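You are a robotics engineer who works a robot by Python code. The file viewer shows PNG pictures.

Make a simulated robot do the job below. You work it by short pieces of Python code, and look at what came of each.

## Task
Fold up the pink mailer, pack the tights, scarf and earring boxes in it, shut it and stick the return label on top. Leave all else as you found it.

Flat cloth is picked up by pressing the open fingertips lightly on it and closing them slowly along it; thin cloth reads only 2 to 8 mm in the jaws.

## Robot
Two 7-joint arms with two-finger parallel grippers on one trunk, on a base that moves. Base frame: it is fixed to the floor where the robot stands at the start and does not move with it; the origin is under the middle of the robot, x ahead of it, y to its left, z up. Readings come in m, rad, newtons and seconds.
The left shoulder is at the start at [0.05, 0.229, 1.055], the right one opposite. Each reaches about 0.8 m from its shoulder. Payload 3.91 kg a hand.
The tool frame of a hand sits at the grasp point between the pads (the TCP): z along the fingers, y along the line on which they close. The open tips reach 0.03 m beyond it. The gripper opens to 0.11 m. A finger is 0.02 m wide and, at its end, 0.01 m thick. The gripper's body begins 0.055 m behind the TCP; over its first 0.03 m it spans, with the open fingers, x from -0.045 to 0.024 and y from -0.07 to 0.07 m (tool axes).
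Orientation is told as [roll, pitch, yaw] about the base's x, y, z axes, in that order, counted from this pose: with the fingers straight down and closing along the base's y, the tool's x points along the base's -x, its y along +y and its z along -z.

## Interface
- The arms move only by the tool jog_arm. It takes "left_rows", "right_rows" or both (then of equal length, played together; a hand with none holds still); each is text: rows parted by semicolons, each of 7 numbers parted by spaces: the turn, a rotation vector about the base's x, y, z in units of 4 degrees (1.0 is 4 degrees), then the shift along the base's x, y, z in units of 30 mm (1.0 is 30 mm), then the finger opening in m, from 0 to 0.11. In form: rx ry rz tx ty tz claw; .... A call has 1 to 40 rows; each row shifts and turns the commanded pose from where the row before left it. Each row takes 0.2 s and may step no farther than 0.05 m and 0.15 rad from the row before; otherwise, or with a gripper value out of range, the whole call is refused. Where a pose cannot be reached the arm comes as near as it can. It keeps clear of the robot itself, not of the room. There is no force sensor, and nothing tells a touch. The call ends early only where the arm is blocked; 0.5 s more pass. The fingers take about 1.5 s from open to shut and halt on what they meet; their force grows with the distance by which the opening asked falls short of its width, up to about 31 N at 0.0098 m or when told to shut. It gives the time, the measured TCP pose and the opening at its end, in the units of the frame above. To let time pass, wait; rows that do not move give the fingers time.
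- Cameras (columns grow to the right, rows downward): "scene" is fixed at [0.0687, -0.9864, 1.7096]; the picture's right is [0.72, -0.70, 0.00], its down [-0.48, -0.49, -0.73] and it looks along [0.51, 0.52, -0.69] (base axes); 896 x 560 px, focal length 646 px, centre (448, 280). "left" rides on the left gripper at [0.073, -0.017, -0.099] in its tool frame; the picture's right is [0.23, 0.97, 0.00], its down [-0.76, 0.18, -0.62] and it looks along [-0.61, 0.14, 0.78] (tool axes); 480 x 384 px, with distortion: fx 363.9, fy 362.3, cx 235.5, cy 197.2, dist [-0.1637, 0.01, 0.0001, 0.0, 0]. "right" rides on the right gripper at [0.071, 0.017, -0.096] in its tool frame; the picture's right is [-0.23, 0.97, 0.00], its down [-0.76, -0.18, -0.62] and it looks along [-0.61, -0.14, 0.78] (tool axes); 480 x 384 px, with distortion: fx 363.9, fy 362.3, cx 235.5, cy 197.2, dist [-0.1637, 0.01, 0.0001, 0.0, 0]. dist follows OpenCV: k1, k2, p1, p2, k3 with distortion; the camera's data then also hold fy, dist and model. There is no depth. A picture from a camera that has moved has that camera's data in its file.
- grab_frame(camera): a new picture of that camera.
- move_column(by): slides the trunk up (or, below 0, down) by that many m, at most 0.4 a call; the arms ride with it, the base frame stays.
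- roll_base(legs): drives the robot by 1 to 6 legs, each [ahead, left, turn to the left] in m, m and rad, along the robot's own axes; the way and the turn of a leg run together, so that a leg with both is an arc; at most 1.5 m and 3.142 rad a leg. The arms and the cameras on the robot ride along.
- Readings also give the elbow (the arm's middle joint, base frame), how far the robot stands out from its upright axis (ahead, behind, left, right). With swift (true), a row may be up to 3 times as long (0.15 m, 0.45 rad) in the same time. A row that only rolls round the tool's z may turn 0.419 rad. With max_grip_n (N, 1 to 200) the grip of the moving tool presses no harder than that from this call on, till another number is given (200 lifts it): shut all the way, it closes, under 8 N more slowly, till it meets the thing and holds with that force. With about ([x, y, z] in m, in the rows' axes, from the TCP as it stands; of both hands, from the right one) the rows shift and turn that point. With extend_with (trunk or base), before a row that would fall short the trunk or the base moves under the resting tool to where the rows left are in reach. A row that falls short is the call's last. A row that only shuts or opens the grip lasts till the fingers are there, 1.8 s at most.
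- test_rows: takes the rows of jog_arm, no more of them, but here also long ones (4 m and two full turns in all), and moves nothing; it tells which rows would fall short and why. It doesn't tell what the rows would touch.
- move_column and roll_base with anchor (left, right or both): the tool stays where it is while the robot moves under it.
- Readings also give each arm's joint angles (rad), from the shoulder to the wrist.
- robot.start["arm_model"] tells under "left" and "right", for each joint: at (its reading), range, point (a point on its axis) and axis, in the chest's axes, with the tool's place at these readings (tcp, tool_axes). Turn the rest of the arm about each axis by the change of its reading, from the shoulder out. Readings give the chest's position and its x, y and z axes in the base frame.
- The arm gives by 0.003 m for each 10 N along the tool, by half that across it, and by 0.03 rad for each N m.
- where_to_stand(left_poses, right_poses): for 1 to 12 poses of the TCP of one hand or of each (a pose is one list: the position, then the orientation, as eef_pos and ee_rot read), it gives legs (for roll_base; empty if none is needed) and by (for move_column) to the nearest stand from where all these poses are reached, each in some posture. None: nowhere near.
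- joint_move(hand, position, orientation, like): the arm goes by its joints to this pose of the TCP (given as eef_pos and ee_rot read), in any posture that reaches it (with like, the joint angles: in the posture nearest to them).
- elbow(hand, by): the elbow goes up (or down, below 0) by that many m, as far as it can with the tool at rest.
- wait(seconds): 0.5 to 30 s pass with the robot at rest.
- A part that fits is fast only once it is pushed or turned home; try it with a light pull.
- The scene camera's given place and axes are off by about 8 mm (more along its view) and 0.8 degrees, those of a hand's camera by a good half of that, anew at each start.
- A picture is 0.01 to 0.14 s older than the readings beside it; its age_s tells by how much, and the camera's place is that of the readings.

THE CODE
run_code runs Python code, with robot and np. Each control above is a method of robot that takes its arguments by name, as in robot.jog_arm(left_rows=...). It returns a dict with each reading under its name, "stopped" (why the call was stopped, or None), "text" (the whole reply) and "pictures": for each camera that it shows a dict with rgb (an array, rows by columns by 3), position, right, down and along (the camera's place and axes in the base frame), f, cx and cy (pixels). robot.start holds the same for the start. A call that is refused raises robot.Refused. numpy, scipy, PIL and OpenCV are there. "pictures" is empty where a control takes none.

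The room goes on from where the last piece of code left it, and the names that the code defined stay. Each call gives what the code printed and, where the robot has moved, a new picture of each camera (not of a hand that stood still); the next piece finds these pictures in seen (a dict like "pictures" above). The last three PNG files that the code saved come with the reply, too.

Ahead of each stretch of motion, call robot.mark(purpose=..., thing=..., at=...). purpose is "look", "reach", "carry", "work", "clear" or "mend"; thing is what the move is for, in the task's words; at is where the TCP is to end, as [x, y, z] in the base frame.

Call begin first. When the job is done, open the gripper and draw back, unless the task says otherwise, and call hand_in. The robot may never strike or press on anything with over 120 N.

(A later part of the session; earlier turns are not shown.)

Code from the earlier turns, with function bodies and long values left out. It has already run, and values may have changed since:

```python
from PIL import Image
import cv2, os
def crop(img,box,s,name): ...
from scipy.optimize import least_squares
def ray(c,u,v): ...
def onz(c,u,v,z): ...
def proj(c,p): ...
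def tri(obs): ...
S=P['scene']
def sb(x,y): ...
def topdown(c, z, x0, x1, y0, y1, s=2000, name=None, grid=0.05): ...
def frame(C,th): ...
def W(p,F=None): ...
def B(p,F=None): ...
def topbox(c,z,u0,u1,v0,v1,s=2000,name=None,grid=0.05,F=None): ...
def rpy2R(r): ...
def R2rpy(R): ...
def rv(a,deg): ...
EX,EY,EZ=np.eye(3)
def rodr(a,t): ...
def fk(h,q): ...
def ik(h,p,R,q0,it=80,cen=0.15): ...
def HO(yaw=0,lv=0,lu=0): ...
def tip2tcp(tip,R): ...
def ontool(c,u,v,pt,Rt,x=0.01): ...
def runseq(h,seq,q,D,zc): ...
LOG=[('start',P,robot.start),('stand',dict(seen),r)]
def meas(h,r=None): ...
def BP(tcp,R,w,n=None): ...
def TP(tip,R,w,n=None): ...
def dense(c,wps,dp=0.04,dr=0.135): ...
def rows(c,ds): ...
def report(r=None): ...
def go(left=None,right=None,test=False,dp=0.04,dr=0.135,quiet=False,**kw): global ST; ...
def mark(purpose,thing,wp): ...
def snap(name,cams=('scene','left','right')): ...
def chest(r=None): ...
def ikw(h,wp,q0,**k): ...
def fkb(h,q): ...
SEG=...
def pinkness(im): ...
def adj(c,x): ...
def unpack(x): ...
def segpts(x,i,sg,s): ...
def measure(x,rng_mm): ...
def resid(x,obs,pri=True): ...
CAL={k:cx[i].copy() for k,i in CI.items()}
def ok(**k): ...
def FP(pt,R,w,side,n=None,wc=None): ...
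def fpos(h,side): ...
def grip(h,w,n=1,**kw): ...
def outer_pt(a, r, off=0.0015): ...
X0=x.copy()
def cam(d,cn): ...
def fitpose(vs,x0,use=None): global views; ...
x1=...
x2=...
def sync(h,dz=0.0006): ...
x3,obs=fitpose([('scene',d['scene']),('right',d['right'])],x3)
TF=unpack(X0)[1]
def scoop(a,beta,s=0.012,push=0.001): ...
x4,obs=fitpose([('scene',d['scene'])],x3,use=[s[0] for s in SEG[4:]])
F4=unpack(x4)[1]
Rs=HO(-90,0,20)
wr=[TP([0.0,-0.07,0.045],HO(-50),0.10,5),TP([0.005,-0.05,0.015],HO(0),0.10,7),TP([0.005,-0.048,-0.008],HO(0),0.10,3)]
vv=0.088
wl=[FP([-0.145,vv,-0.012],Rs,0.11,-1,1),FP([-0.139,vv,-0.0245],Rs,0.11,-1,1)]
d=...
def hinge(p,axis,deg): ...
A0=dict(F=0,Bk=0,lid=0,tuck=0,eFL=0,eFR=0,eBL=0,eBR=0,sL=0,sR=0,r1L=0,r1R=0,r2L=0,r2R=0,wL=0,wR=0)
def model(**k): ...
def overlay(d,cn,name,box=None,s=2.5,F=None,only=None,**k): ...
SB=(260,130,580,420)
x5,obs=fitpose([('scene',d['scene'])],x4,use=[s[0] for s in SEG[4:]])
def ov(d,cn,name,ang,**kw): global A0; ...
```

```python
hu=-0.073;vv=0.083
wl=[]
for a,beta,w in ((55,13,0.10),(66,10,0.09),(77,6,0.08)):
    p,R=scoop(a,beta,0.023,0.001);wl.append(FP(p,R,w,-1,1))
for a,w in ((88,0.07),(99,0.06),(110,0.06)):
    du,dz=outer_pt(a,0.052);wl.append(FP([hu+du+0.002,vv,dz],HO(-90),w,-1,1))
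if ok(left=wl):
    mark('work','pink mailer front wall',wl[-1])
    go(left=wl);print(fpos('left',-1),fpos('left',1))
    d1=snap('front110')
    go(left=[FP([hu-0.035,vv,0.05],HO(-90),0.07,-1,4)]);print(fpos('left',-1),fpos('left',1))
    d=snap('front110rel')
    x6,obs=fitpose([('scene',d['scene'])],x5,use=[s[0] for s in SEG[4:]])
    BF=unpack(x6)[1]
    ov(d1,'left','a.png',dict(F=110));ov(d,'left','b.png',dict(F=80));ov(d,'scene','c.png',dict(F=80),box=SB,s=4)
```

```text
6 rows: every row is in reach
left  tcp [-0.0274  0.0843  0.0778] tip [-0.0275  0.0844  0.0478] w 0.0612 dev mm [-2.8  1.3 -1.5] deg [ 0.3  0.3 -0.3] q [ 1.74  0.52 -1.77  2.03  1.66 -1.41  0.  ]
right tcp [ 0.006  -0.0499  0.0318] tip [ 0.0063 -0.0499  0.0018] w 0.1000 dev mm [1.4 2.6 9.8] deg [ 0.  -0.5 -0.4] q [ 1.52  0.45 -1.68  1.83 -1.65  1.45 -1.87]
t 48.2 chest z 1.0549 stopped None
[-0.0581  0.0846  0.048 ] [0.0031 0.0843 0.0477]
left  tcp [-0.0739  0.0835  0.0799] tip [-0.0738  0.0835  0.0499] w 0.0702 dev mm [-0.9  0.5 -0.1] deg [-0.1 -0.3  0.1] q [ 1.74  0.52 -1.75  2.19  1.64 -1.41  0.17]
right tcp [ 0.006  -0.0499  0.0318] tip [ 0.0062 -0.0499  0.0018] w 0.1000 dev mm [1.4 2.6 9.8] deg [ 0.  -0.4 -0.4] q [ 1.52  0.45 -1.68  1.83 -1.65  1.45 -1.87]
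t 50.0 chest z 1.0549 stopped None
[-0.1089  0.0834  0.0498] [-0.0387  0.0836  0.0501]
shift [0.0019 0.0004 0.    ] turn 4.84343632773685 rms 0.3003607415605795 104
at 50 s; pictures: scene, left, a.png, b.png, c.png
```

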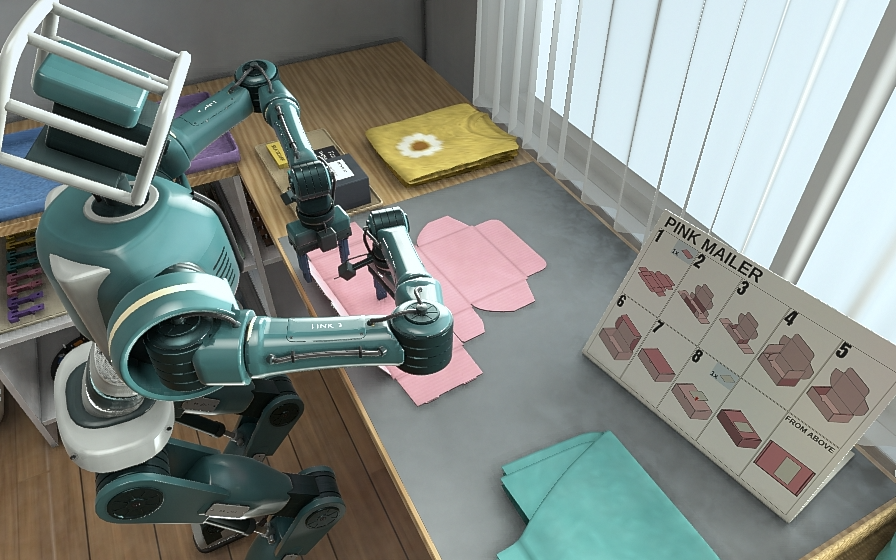

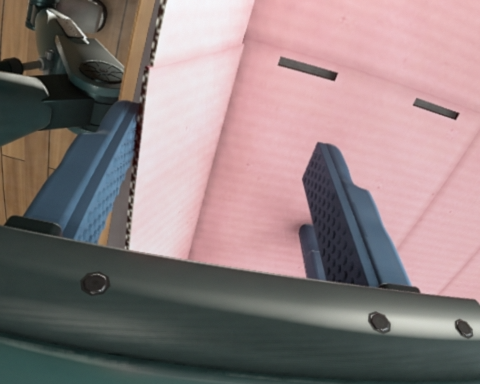

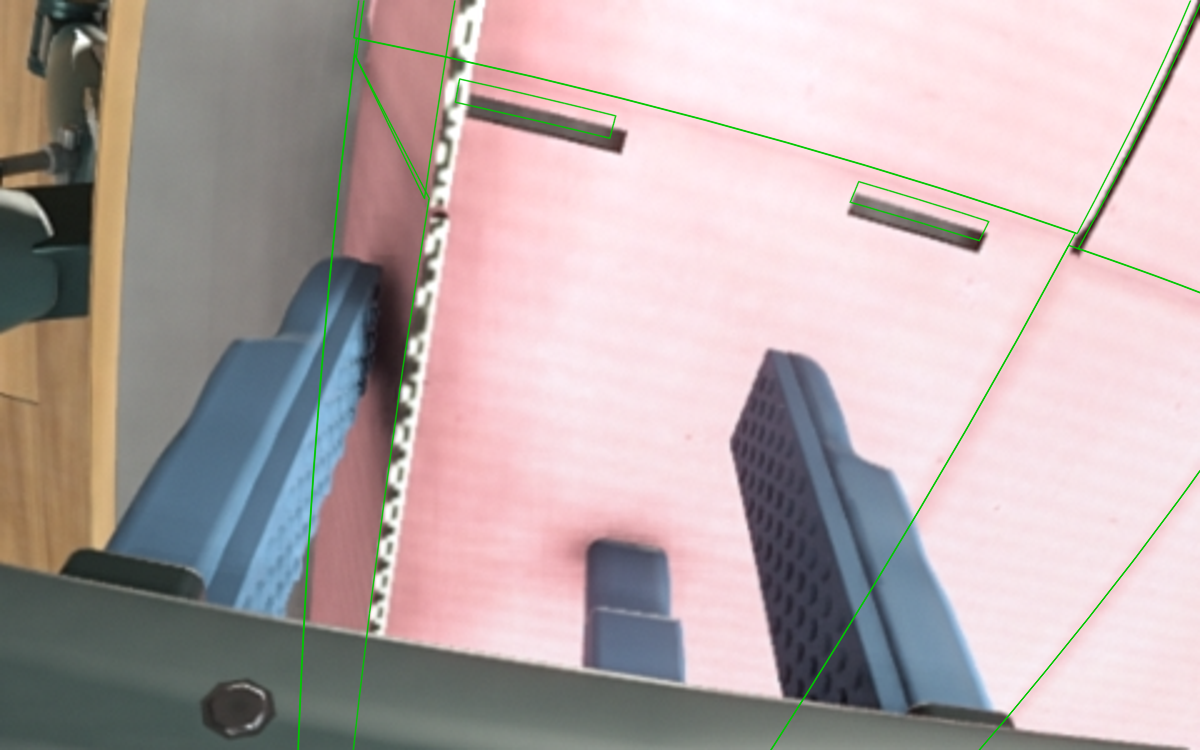

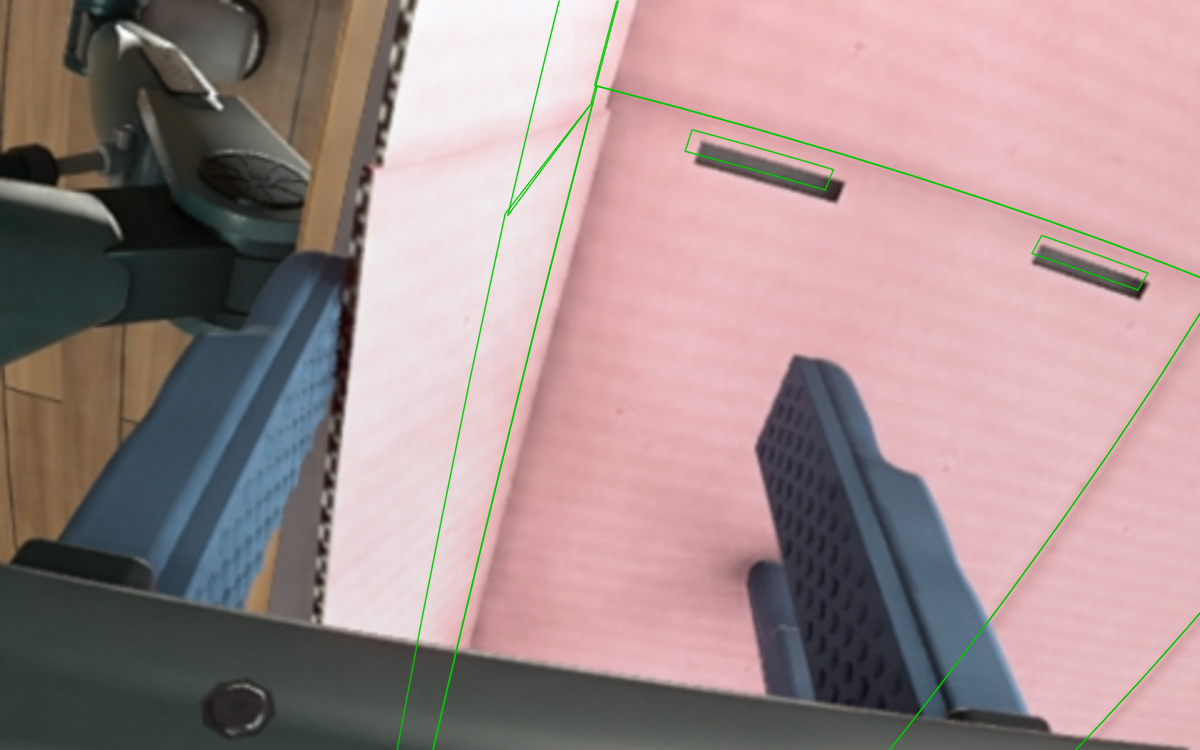

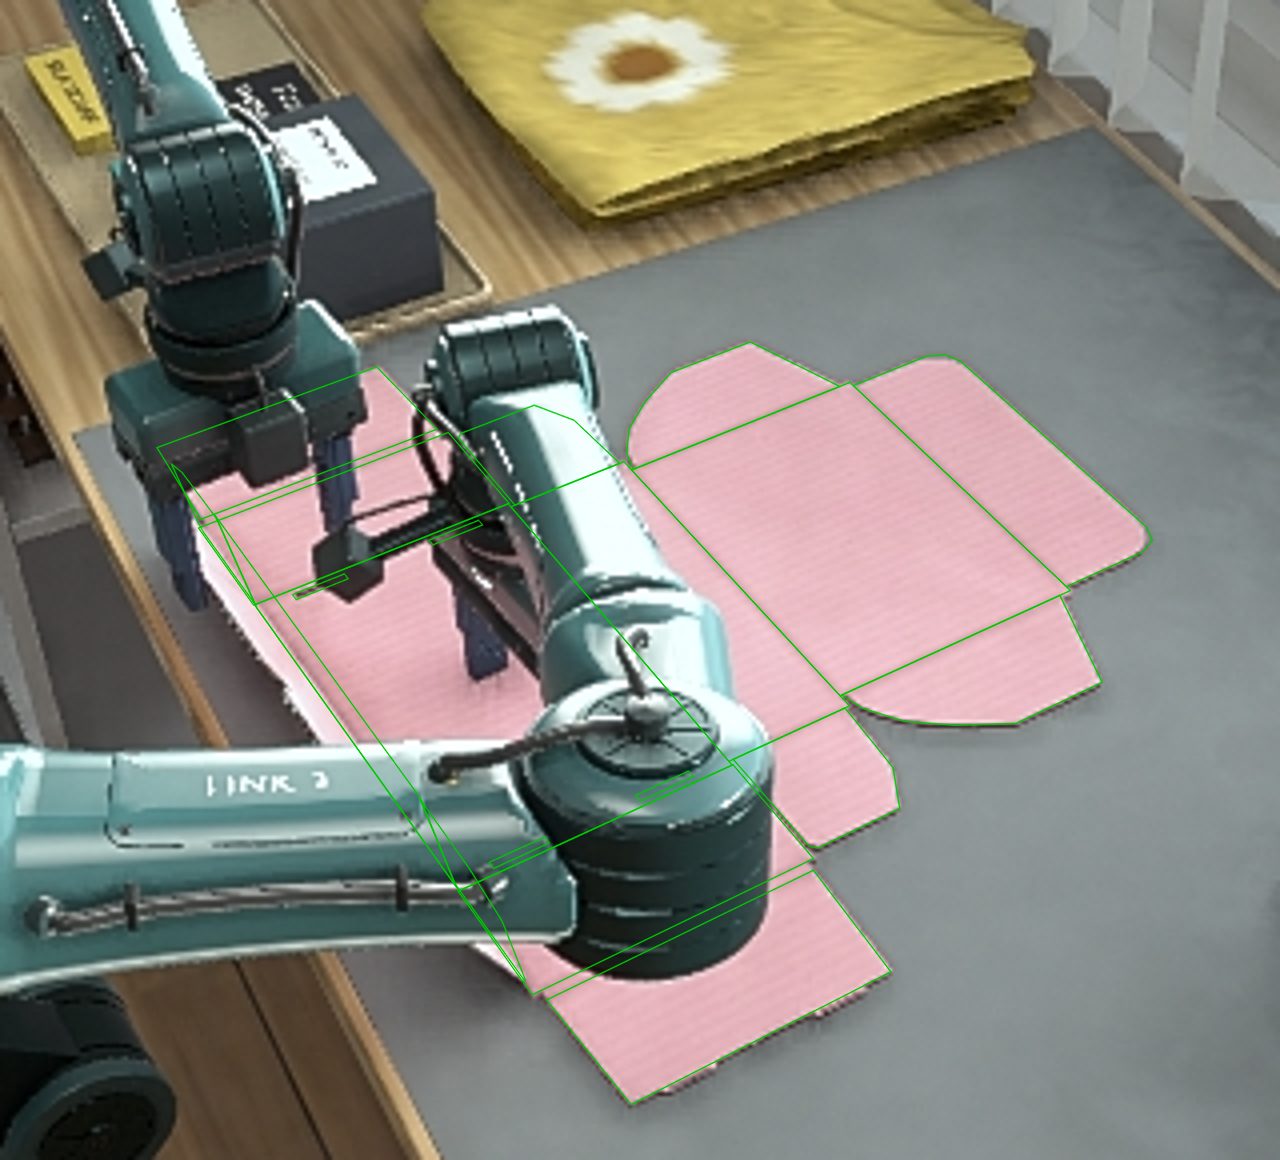

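```python
wl=[FP([-0.133,vv,0.028],HO(-90),0.08,-1,2)]
mark('work','pink mailer front wall',wl[-1])
go(left=wl);print(fpos('left',-1))
d=snap('front110rel2')
ov(d,'left','a.png',dict(F=55));ov(d,'scene','b.png',dict(F=55),box=SB,s=4)
```

```text
left  tcp [-0.0935  0.0827  0.0579] tip [-0.0933  0.0827  0.0279] w 0.0802 dev mm [-0.5 -0.3 -0.1] deg [-0.1 -0.3  0.2] q [ 1.7   0.51 -1.79  2.24  1.56 -1.38  0.23]
right tcp [ 0.0049 -0.0502  0.0318] tip [ 0.0051 -0.0502  0.0018] w 0.1003 dev mm [1.4 2.7 9.8] deg [ 0.  -0.4 -0.4] q [ 1.52  0.45 -1.68  1.83 -1.65  1.45 -1.87]
t 51.0 chest z 1.0549 stopped None
[-0.1334  0.0825  0.0277]
at 51 s; pictures: scene, left, a.png, b.png
```

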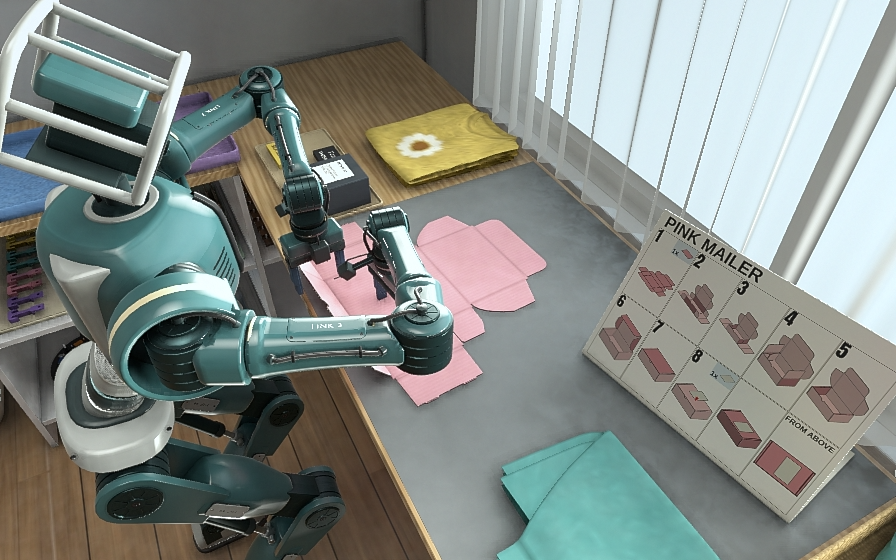

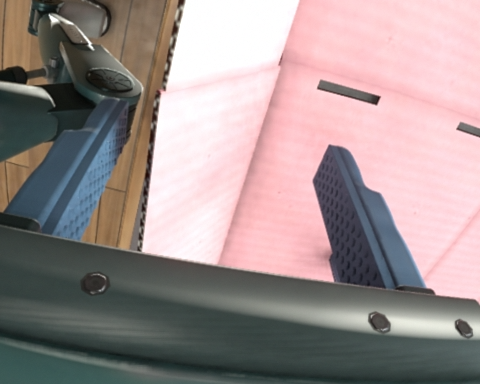

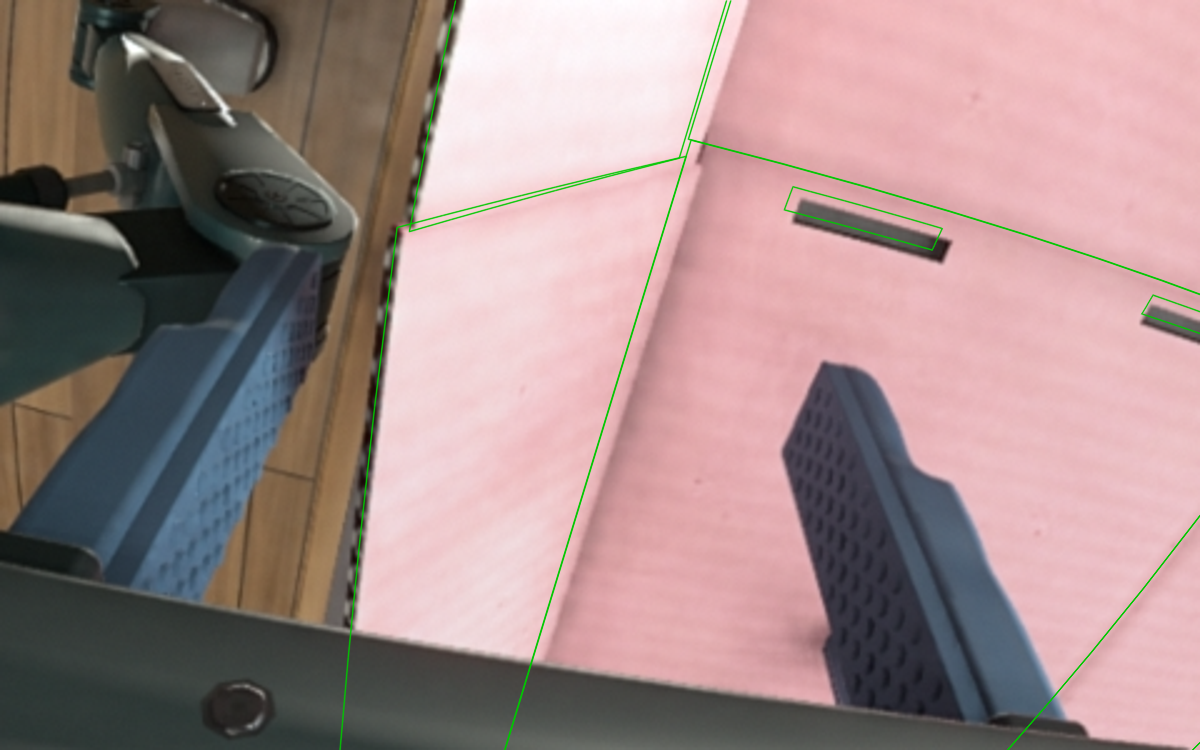

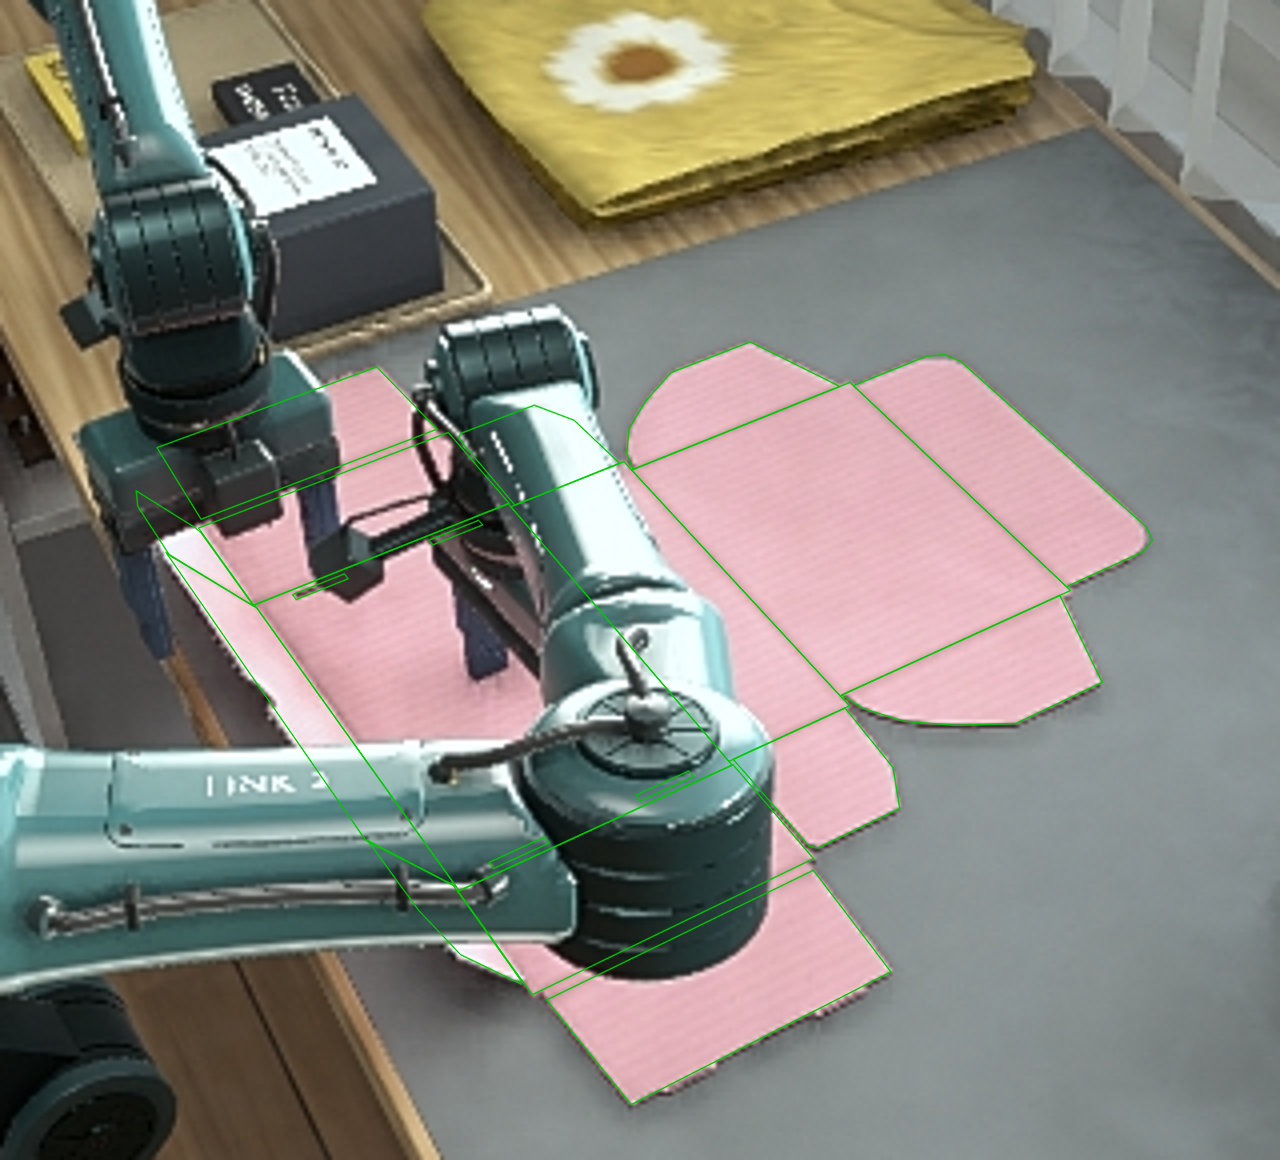

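```python
hu=-0.074
wl=[]
for a in (62,80,98,114,130,145,160):
    du,dz=outer_pt(a,0.050,0.002);wl.append(FP([hu+du+0.001,vv,dz+(0.002 if a>140 else 0)],HO(-90),0.06,-1,1))
if ok(left=wl):
    mark('work','pink mailer front wall',wl[-1])
    go(left=wl);print(fpos('left',-1),fpos('left',1))
    d1=snap('front160')
    wl=[]
    for a in (140,120,100,80,68):
        du,dz=outer_pt(a,0.050,0.002);wl.append(FP([hu+du,vv,dz],HO(-90),0.06,-1,1))
    go(left=wl);print(fpos('left',-1),fpos('left',1))
    d=snap('front160rel')
    x7,obs=fitpose([('scene',d['scene'])],x6,use=[s[0] for s in SEG[4:]])
    BF=unpack(x7)[1]
    ov(d1,'left','a.png',dict(F=160));ov(d,'left','b.png',dict(F=85));ov(d,'scene','c.png',dict(F=85),box=SB,s=4)
```

```text
7 rows: every row is in reach
left  tcp [-0.0011  0.0829  0.0598] tip [-0.002   0.0829  0.0299] w 0.0626 dev mm [-4.4 -0.1  8.9] deg [-0.1  1.8 -0.2] q [ 1.67  0.51 -1.78  1.9   1.64 -1.4  -0.13]
right tcp [ 0.0047 -0.0503  0.0318] tip [ 0.0051 -0.0503  0.0018] w 0.1003 dev mm [1.2 2.5 9.8] deg [-0.  -0.7 -0.4] q [ 1.52  0.45 -1.69  1.82 -1.66  1.44 -1.88]
t 52.9 chest z 1.0557 stopped None
[-0.0333  0.083   0.0308] [0.0293 0.0828 0.0289]
left  tcp [-0.0643  0.0839  0.076 ] tip [-0.0642  0.0839  0.046 ] w 0.0600 dev mm [0.3 0.9 0.4] deg [ 0.  -0.2  0.1] q [ 1.73  0.53 -1.76  2.15  1.62 -1.4   0.11]
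right tcp [ 0.0048 -0.0504  0.0318] tip [ 0.005  -0.0504  0.0018] w 0.1003 dev mm [1.3 2.5 9.8] deg [-0.  -0.4 -0.2] q [ 1.52  0.45 -1.68  1.83 -1.65  1.45 -1.88]
t 54.4 chest z 1.0545 stopped None
[-0.0942  0.0838  0.0459] [-0.0342  0.084   0.0461]
shift [ 0.0005 -0.0001  0.    ] turn 4.6016645314598215 rms 0.11501485790940202 99
at 54 s; pictures: scene, left, a.png, b.png, c.png
```

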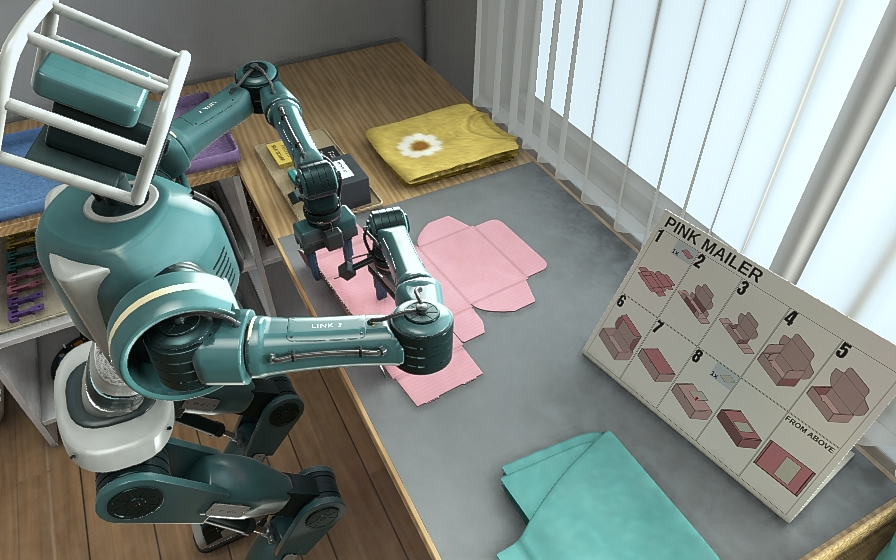

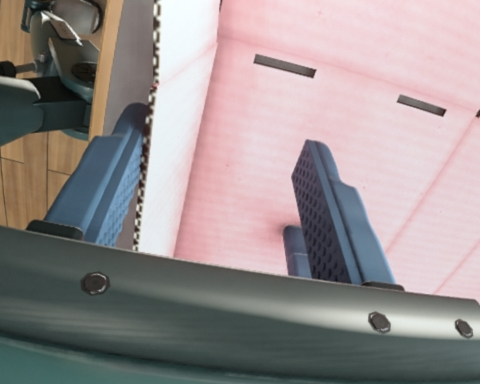

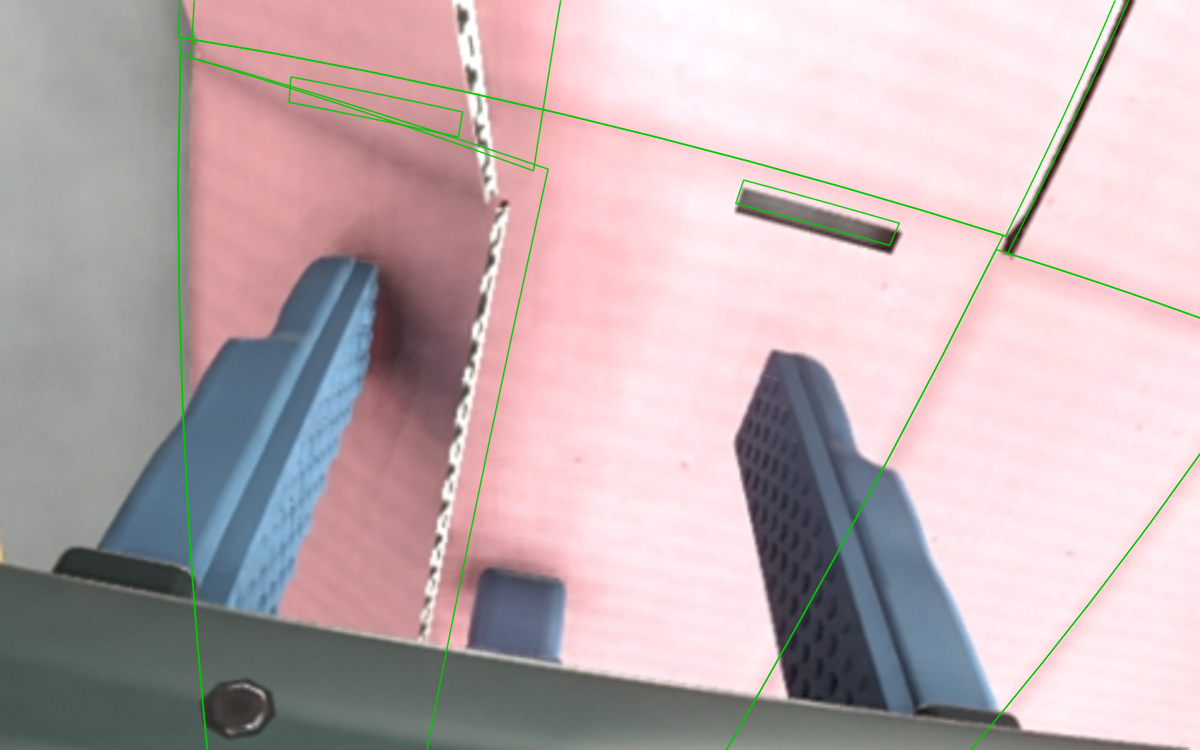

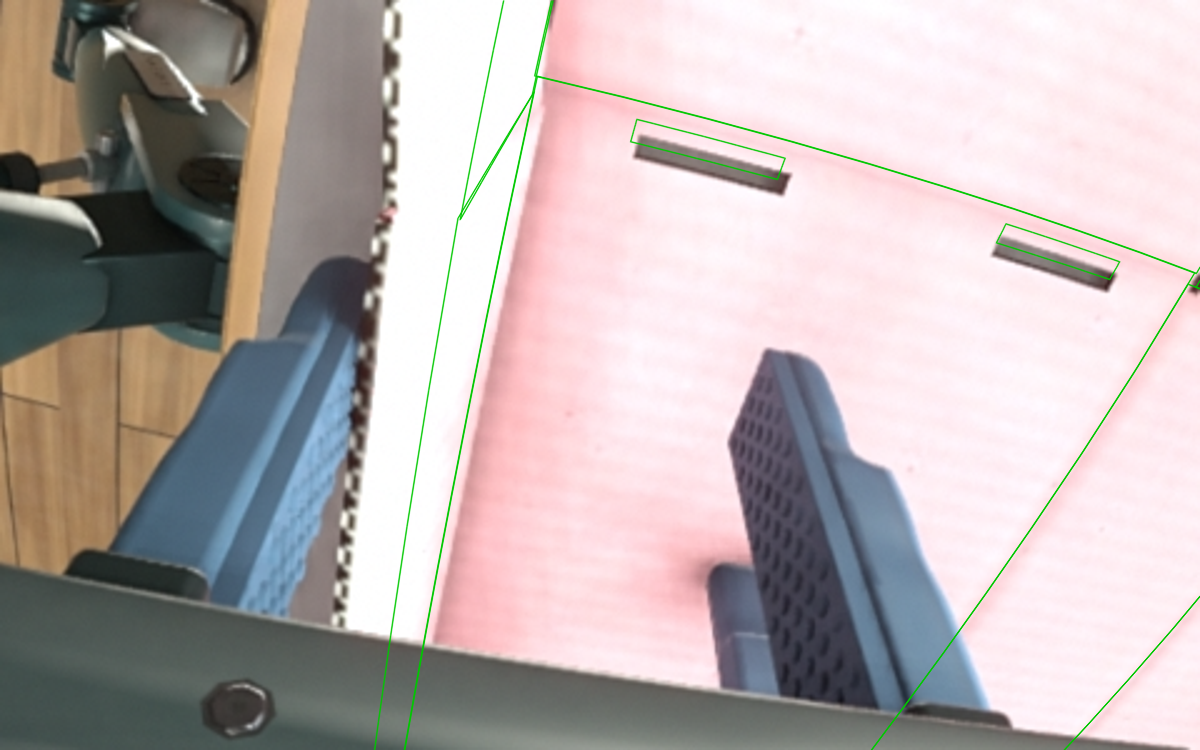

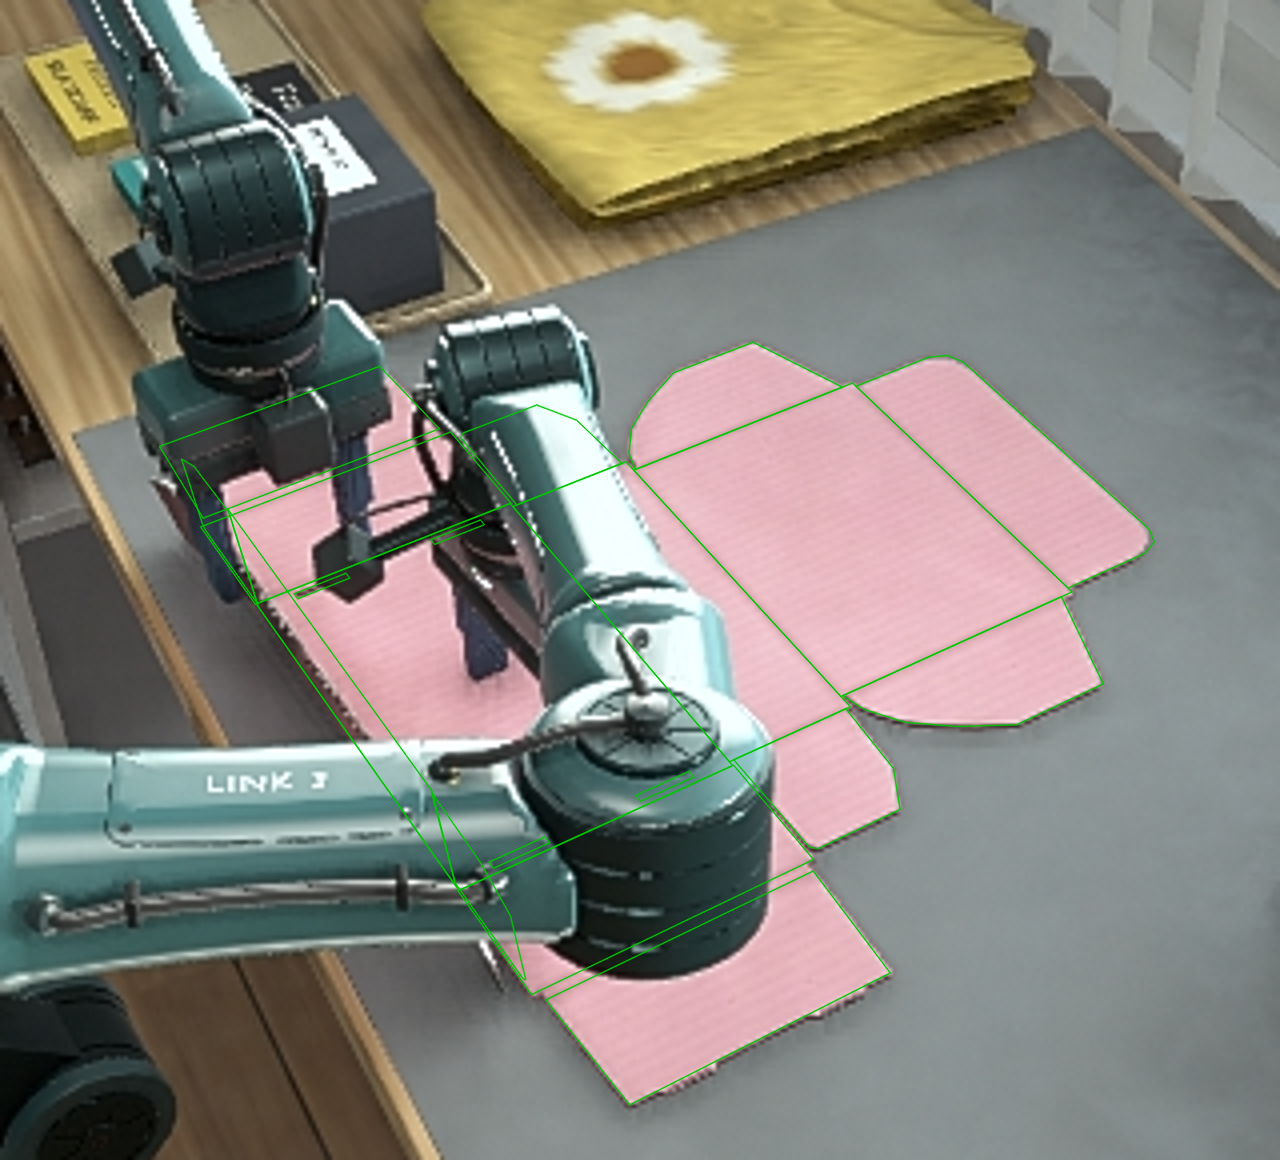

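```python
ov(d,'scene','a.png',dict(F=74),box=(280,225,420,395),s=7,only=['F','eF'])
crop(d1['scene']['rgb'],(280,225,420,395),7,'b.png')
ov(d,'left','c.png',dict(F=74),box=(80,0,280,270),s=4)
```

```text
at 54 s; pictures: a.png, b.png, c.png
```

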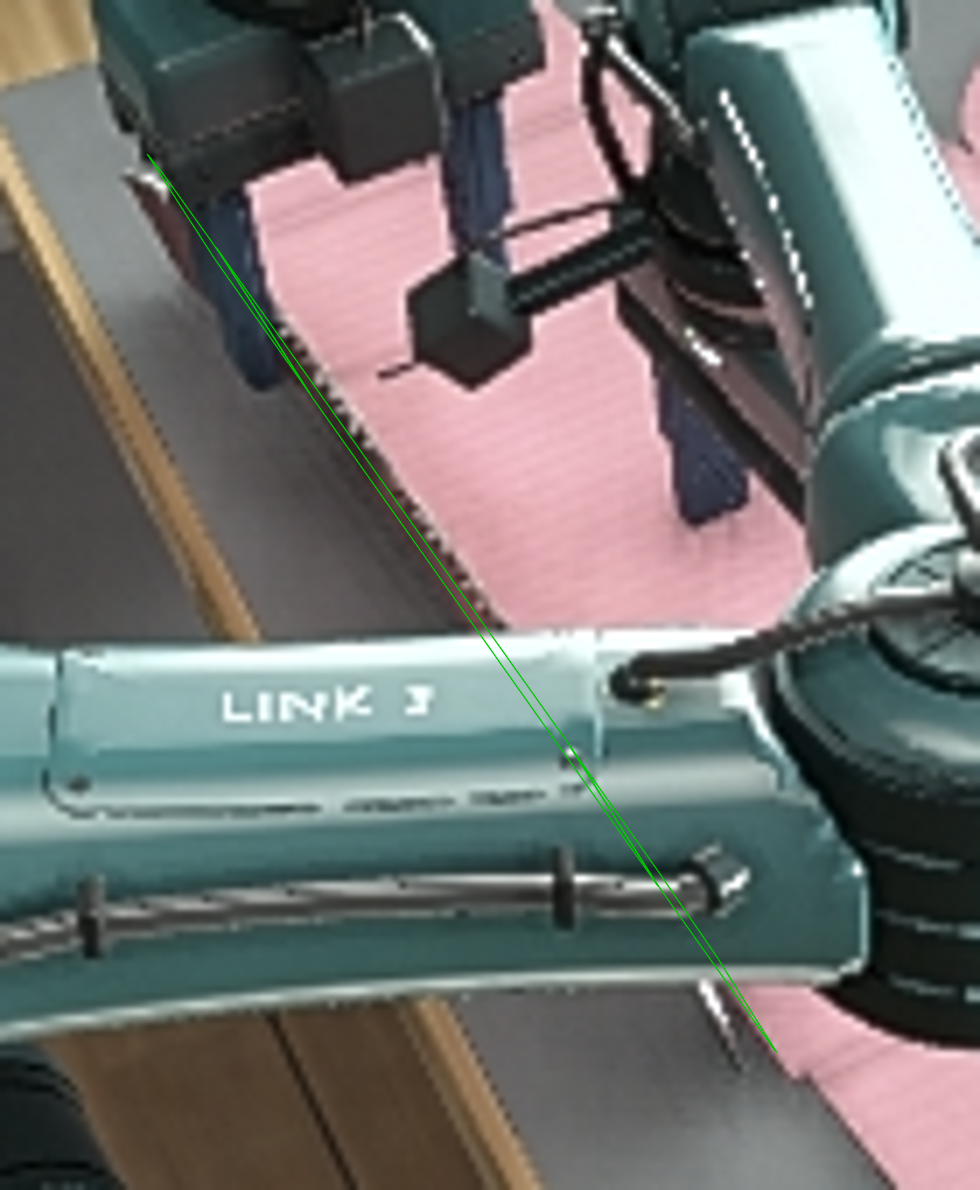

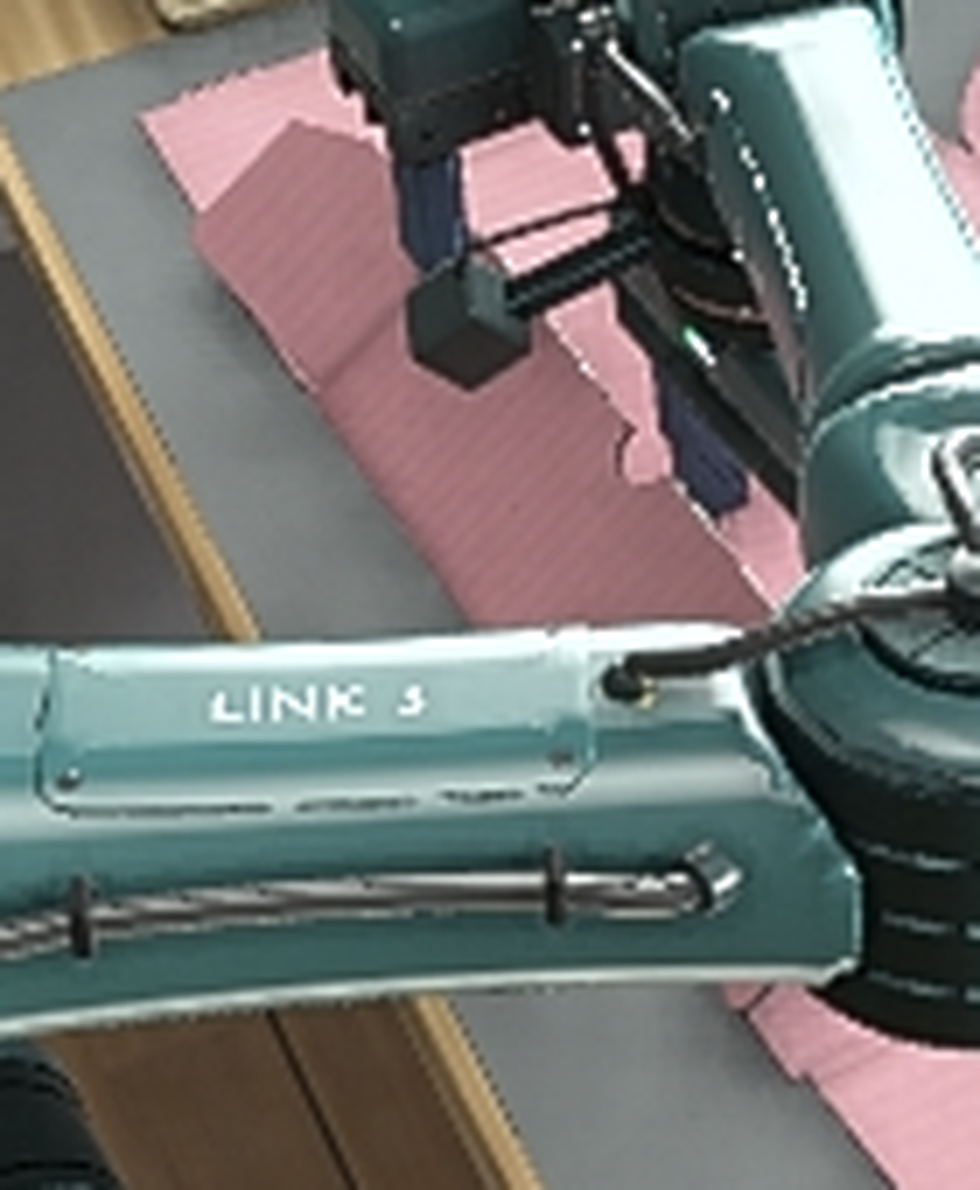

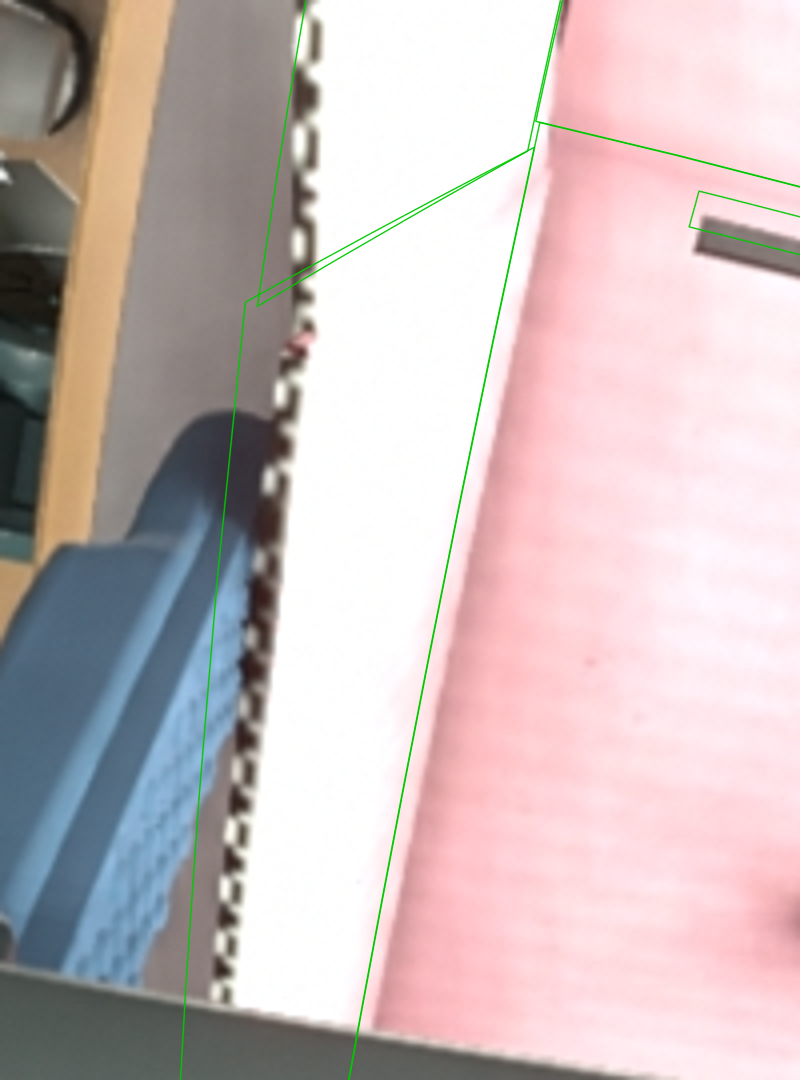

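```python
from scipy import ndimage as ndi
LG={n:dd for n,dd,_ in LOG}
def slotobs(c,cc,F):
    o=[];im=c['rgb'].astype(float);g=im[...,0]
    for n,p in model().items():
        if not n.startswith('slot'): continue
        q=W(p+[0,0,0.001],F);dd=q-cc['position'];z=dd@cc['along']
        if (z<0.03).any() or (np.linalg.norm(np.cross(dd,cc['along']),axis=1)/z>0.9).any(): continue
        uv=proj(cc,q);lo=np.floor(uv.min(0)-13).astype(int);hi=np.ceil(uv.max(0)+13).astype(int)
        if lo.min()<0 or hi[0]>479 or hi[1]>260: continue
        sub=g[lo[1]:hi[1],lo[0]:hi[0]];m=sub<np.median(sub)*0.78
        lab,k=ndi.label(m);area=cv2.contourArea(uv.astype(np.float32))
        for j in range(1,k+1):
            mm=lab==j
            if mm[0].any() or mm[-1].any() or mm[:,0].any() or mm[:,-1].any(): continue
            if 0.7*area<mm.sum()<1.5*area:
                yy,xx=np.nonzero(mm);o.append((n,p.mean(0)+[0,0,0.001],np.array([xx.mean()+lo[0],yy.mean()+lo[1]]),uv.mean(0)-proj(cc,q.mean(0))))
    return o
poses={'start':X0,'stand':X0,'hover1':X0,'frontEL0':X0,'front105':x1,'front28':x2,'dragged2':x3,'front105b':x4,'swap':x4,'front110rel':x6,'front110rel2':x6,'front160rel':x7}
SO=[]
for n,xx in poses.items():
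    for cn in ('left','right'):
        if cn in LG[n]:
            F=unpack(xx)[1]
            for o in slotobs(LG[n][cn],cam(LG[n],cn),F): SO.append((n,cn,LG[n][cn],W(o[1],F),o[2]-o[3],o[0]))
def fres(y,pri=True):
    cal={'left':y[:6],'right':y[6:12]};sh=y[12:15]
    o=[(proj(adj(c,cal[cn]),p+sh)-uv)/1.5 for n,cn,c,p,uv,_ in SO]
    return np.concatenate(o+([(y-y0)/np.array([.004,.004,.005,.005,.005,.005]+[.002,.002,.003,.004,.004,.004]+[.001,.001,.0003])] if pri else []))
y0=np.r_[CAL['left'],CAL['right'],0,0,0]
s=least_squares(fres,y0,x_scale=0.001,loss='soft_l1');print(s.x*1e3)
for so,a,b in zip(SO,fres(y0,False).reshape(-1,2)*1.5,fres(s.x,False).reshape(-1,2)*1.5): print(so[0],so[1],so[5],np.round(a,1),np.round(b,1))
```

```text
[  2.6768   1.8443  -2.0473  -1.9498   5.2976  -2.9874  -5.9563   2.8381 -12.1638   6.3961  -0.8688   0.0632  -0.817   -1.8406  -0.005 ]
start right slotL-1 [ 1.8 -0.4] [ 0.4 -1.5]
start right slotR1 [0.6 0.5] [-0.4 -0.7]
start right slotR-1 [ 0.6 -0.3] [-0.4 -1.8]
hover1 left slotL1 [-0.5  1. ] [ 0.3 -0.3]
hover1 left slotR1 [-1.9  1.7] [-0.1  0.5]
hover1 right slotR-1 [0.6 0.7] [-0.3  0.2]
frontEL0 left slotL-1 [0.1 1.6] [ 0.4 -1.1]
frontEL0 right slotR-1 [1.3 0.6] [-0.2 -1.2]
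front105 left slotL-1 [0.2 3.4] [0.5 0.7]
front105 right slotR1 [4.6 0.5] [3.8 0.2]
front105 right slotR-1 [-0.4  1.3] [0.7 0.3]
front28 left slotL-1 [-1.7  4.6] [-1.4  1.8]
dragged2 left slotL-1 [1.2 5.5] [2.  2.2]
front105b left slotL-1 [-1.   1.4] [-0.2 -1.8]
front105b right slotR-1 [-1.9  1.8] [-0.8  0.6]
swap left slotL1 [-0.4  1.1] [-0.6  3.7]
swap left slotL-1 [-3.4  2.5] [-1.8  5.8]
swap right slotR-1 [-3.3 10.6] [-4.4  4.3]
front110rel left slotL1 [ 0.8 -3.1] [ 0.5 -0.4]
front110rel left slotL-1 [-3.7 -4.2] [-1.6 -0.8]
front110rel right slotR-1 [1.5 7.1] [0.3 0.7]
front110rel2 left slotL-1 [-2.9 -4.1] [-1.4 -0.8]
front110rel2 right slotR-1 [1.5 7.2] [0.3 0.7]
front160rel left slotL1 [ 2.3 -4.1] [ 2.3 -1.4]
front160rel left slotL-1 [-1.2 -5.5] [ 1.4 -2. ]
front160rel right slotR-1 [1.5 2.4] [ 0.3 -3.9]
at 54 s; pictures: none, as the robot has not moved
```

```python
CAL['left']=s.x[:6].copy();CAL['right']=s.x[6:12].copy();SH=s.x[12:15].copy()
As=np.array([S['right'],S['down'],S['along']]).T
CAL['scene']=CAL['scene'].copy();CAL['scene'][:3]+=As.T@SH
def upd(xx):
    xx=xx.copy();xx[:18]=np.r_[CAL['scene'],CAL['right'],CAL['left']];xx[18:21]+=SH;return xx
X0,x6,x7=upd(X0),upd(x6),upd(x7);BF=unpack(x7)[1];TF=unpack(X0)[1]
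def fitang(pts,free,fixed={},F=None,pose=False):
    # pts: (dict,camname,panel,vertex index or (i,j) edge,(u,v) pixel)
    F=F or BF;names=list(free)
    def FF(y): return frame(W([y[-3]*1e-3,y[-2]*1e-3,0],F),np.arctan2(F[1][1,0],F[1][0,0])+np.radians(y[-1])) if pose else F
    def f(y):
        m=model(**{**fixed,**dict(zip(names,y))});o=[]
        for dd,cn,pn,i,uv in pts:
            c=cam(dd,cn)
            if isinstance(i,tuple):
                org,dr=ray(c,*uv);a,b=W(m[pn][list(i)],FF(y));n=np.cross(a-org,b-org);o.append([n@dr/np.linalg.norm(n)*c['f']])
            else: o.append(proj(c,W(m[pn][i],FF(y)))-uv)
        return np.concatenate(o+([y[-3:]/[20,20,10]] if pose else []))
    s=least_squares(f,[free[n] for n in names]+([0,0,0] if pose else []));print(dict(zip(names+['du','dv','dth'],np.round(s.x,1))),'res',np.round(s.fun,1));return dict(zip(names,s.x)),FF(s.x)
z=lambda a,b,s=2.5,o=(0,0):np.array([o[0]+a/s-.5,o[1]+b/s-.5])
for n,uv,xx,a in (('front110',z(440,215),x6,110),('front110rel',z(372,168),x6,60),('front110rel2',z(397,228),x6,55),('front160rel',z(298,345,4,(80,0)),x7,75)):
    fitang([(LG[n],'left','F',2,uv)],dict(F=a),F=unpack(xx)[1])
o=(280,225)
fitang([(LG['front160'],'left','F',2,z(505,203)),(LG['front160'],'left','eFL',(4,5),z(462,0)),(LG['front160'],'scene','eFL',3,z(295,122,7,o)),(LG['front160'],'scene','eFL',2,z(195,218,7,o))],dict(F=140,eFL=-10))
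fitang([(LG['front160rel'],'left','F',2,z(298,345,4,(80,0))),(LG['front160rel'],'left','eFL',(4,5),z(305,0,4,(80,0))),(LG['front160rel'],'scene','eFL',3,z(128,176,7,o)),(LG['front160rel'],'scene','eFR',1,z(738,1062,7,o))],dict(F=75,eFL=-5,eFR=-5))
report()
# card corners
print('card',B(onz(cam(d,'scene'),582,353,0.779),TF),B(onz(cam(d,'scene'),788,521,0.779),TF),'box in TF',B(BF[0],TF))
```

```text
{'F': np.float64(109.4)} res [ 0.2 -2.3]
{'F': np.float64(62.0)} res [-0.5  1.2]
{'F': np.float64(52.2)} res [-0.  0.]
{'F': np.float64(75.8)} res [ 1.2 -3.9]
{'F': np.float64(146.9), 'eFL': np.float64(-21.4)} res [-0.4 -0.4  0.5 -0.2 -1.3 -1.5  0.7]
{'F': np.float64(75.7), 'eFL': np.float64(-10.8), 'eFR': np.float64(-8.3)} res [ 0.8 -4.   0.7 -1.8  0.1  0.5  1. ]
left  tcp [-0.0647  0.0857  0.076 ] tip [-0.0647  0.0857  0.046 ] w 0.0600 dev mm [0.3 0.9 0.4] deg [ 0.  -0.2  0.1] q [ 1.73  0.53 -1.76  2.15  1.62 -1.4   0.11]
right tcp [ 0.0049 -0.0483  0.0318] tip [ 0.0052 -0.0483  0.0018] w 0.1003 dev mm [1.3 2.5 9.8] deg [-0.  -0.4 -0.2] q [ 1.52  0.45 -1.68  1.83 -1.65  1.45 -1.88]
t 54.4 chest z 1.0545 stopped None
card [ 0.2452 -0.2991 -0.002 ] [ 0.3232 -0.7091 -0.002 ] box in TF [-0.0329  0.0017  0.    ]
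at 54 s; pictures: none, as the robot has not moved
```

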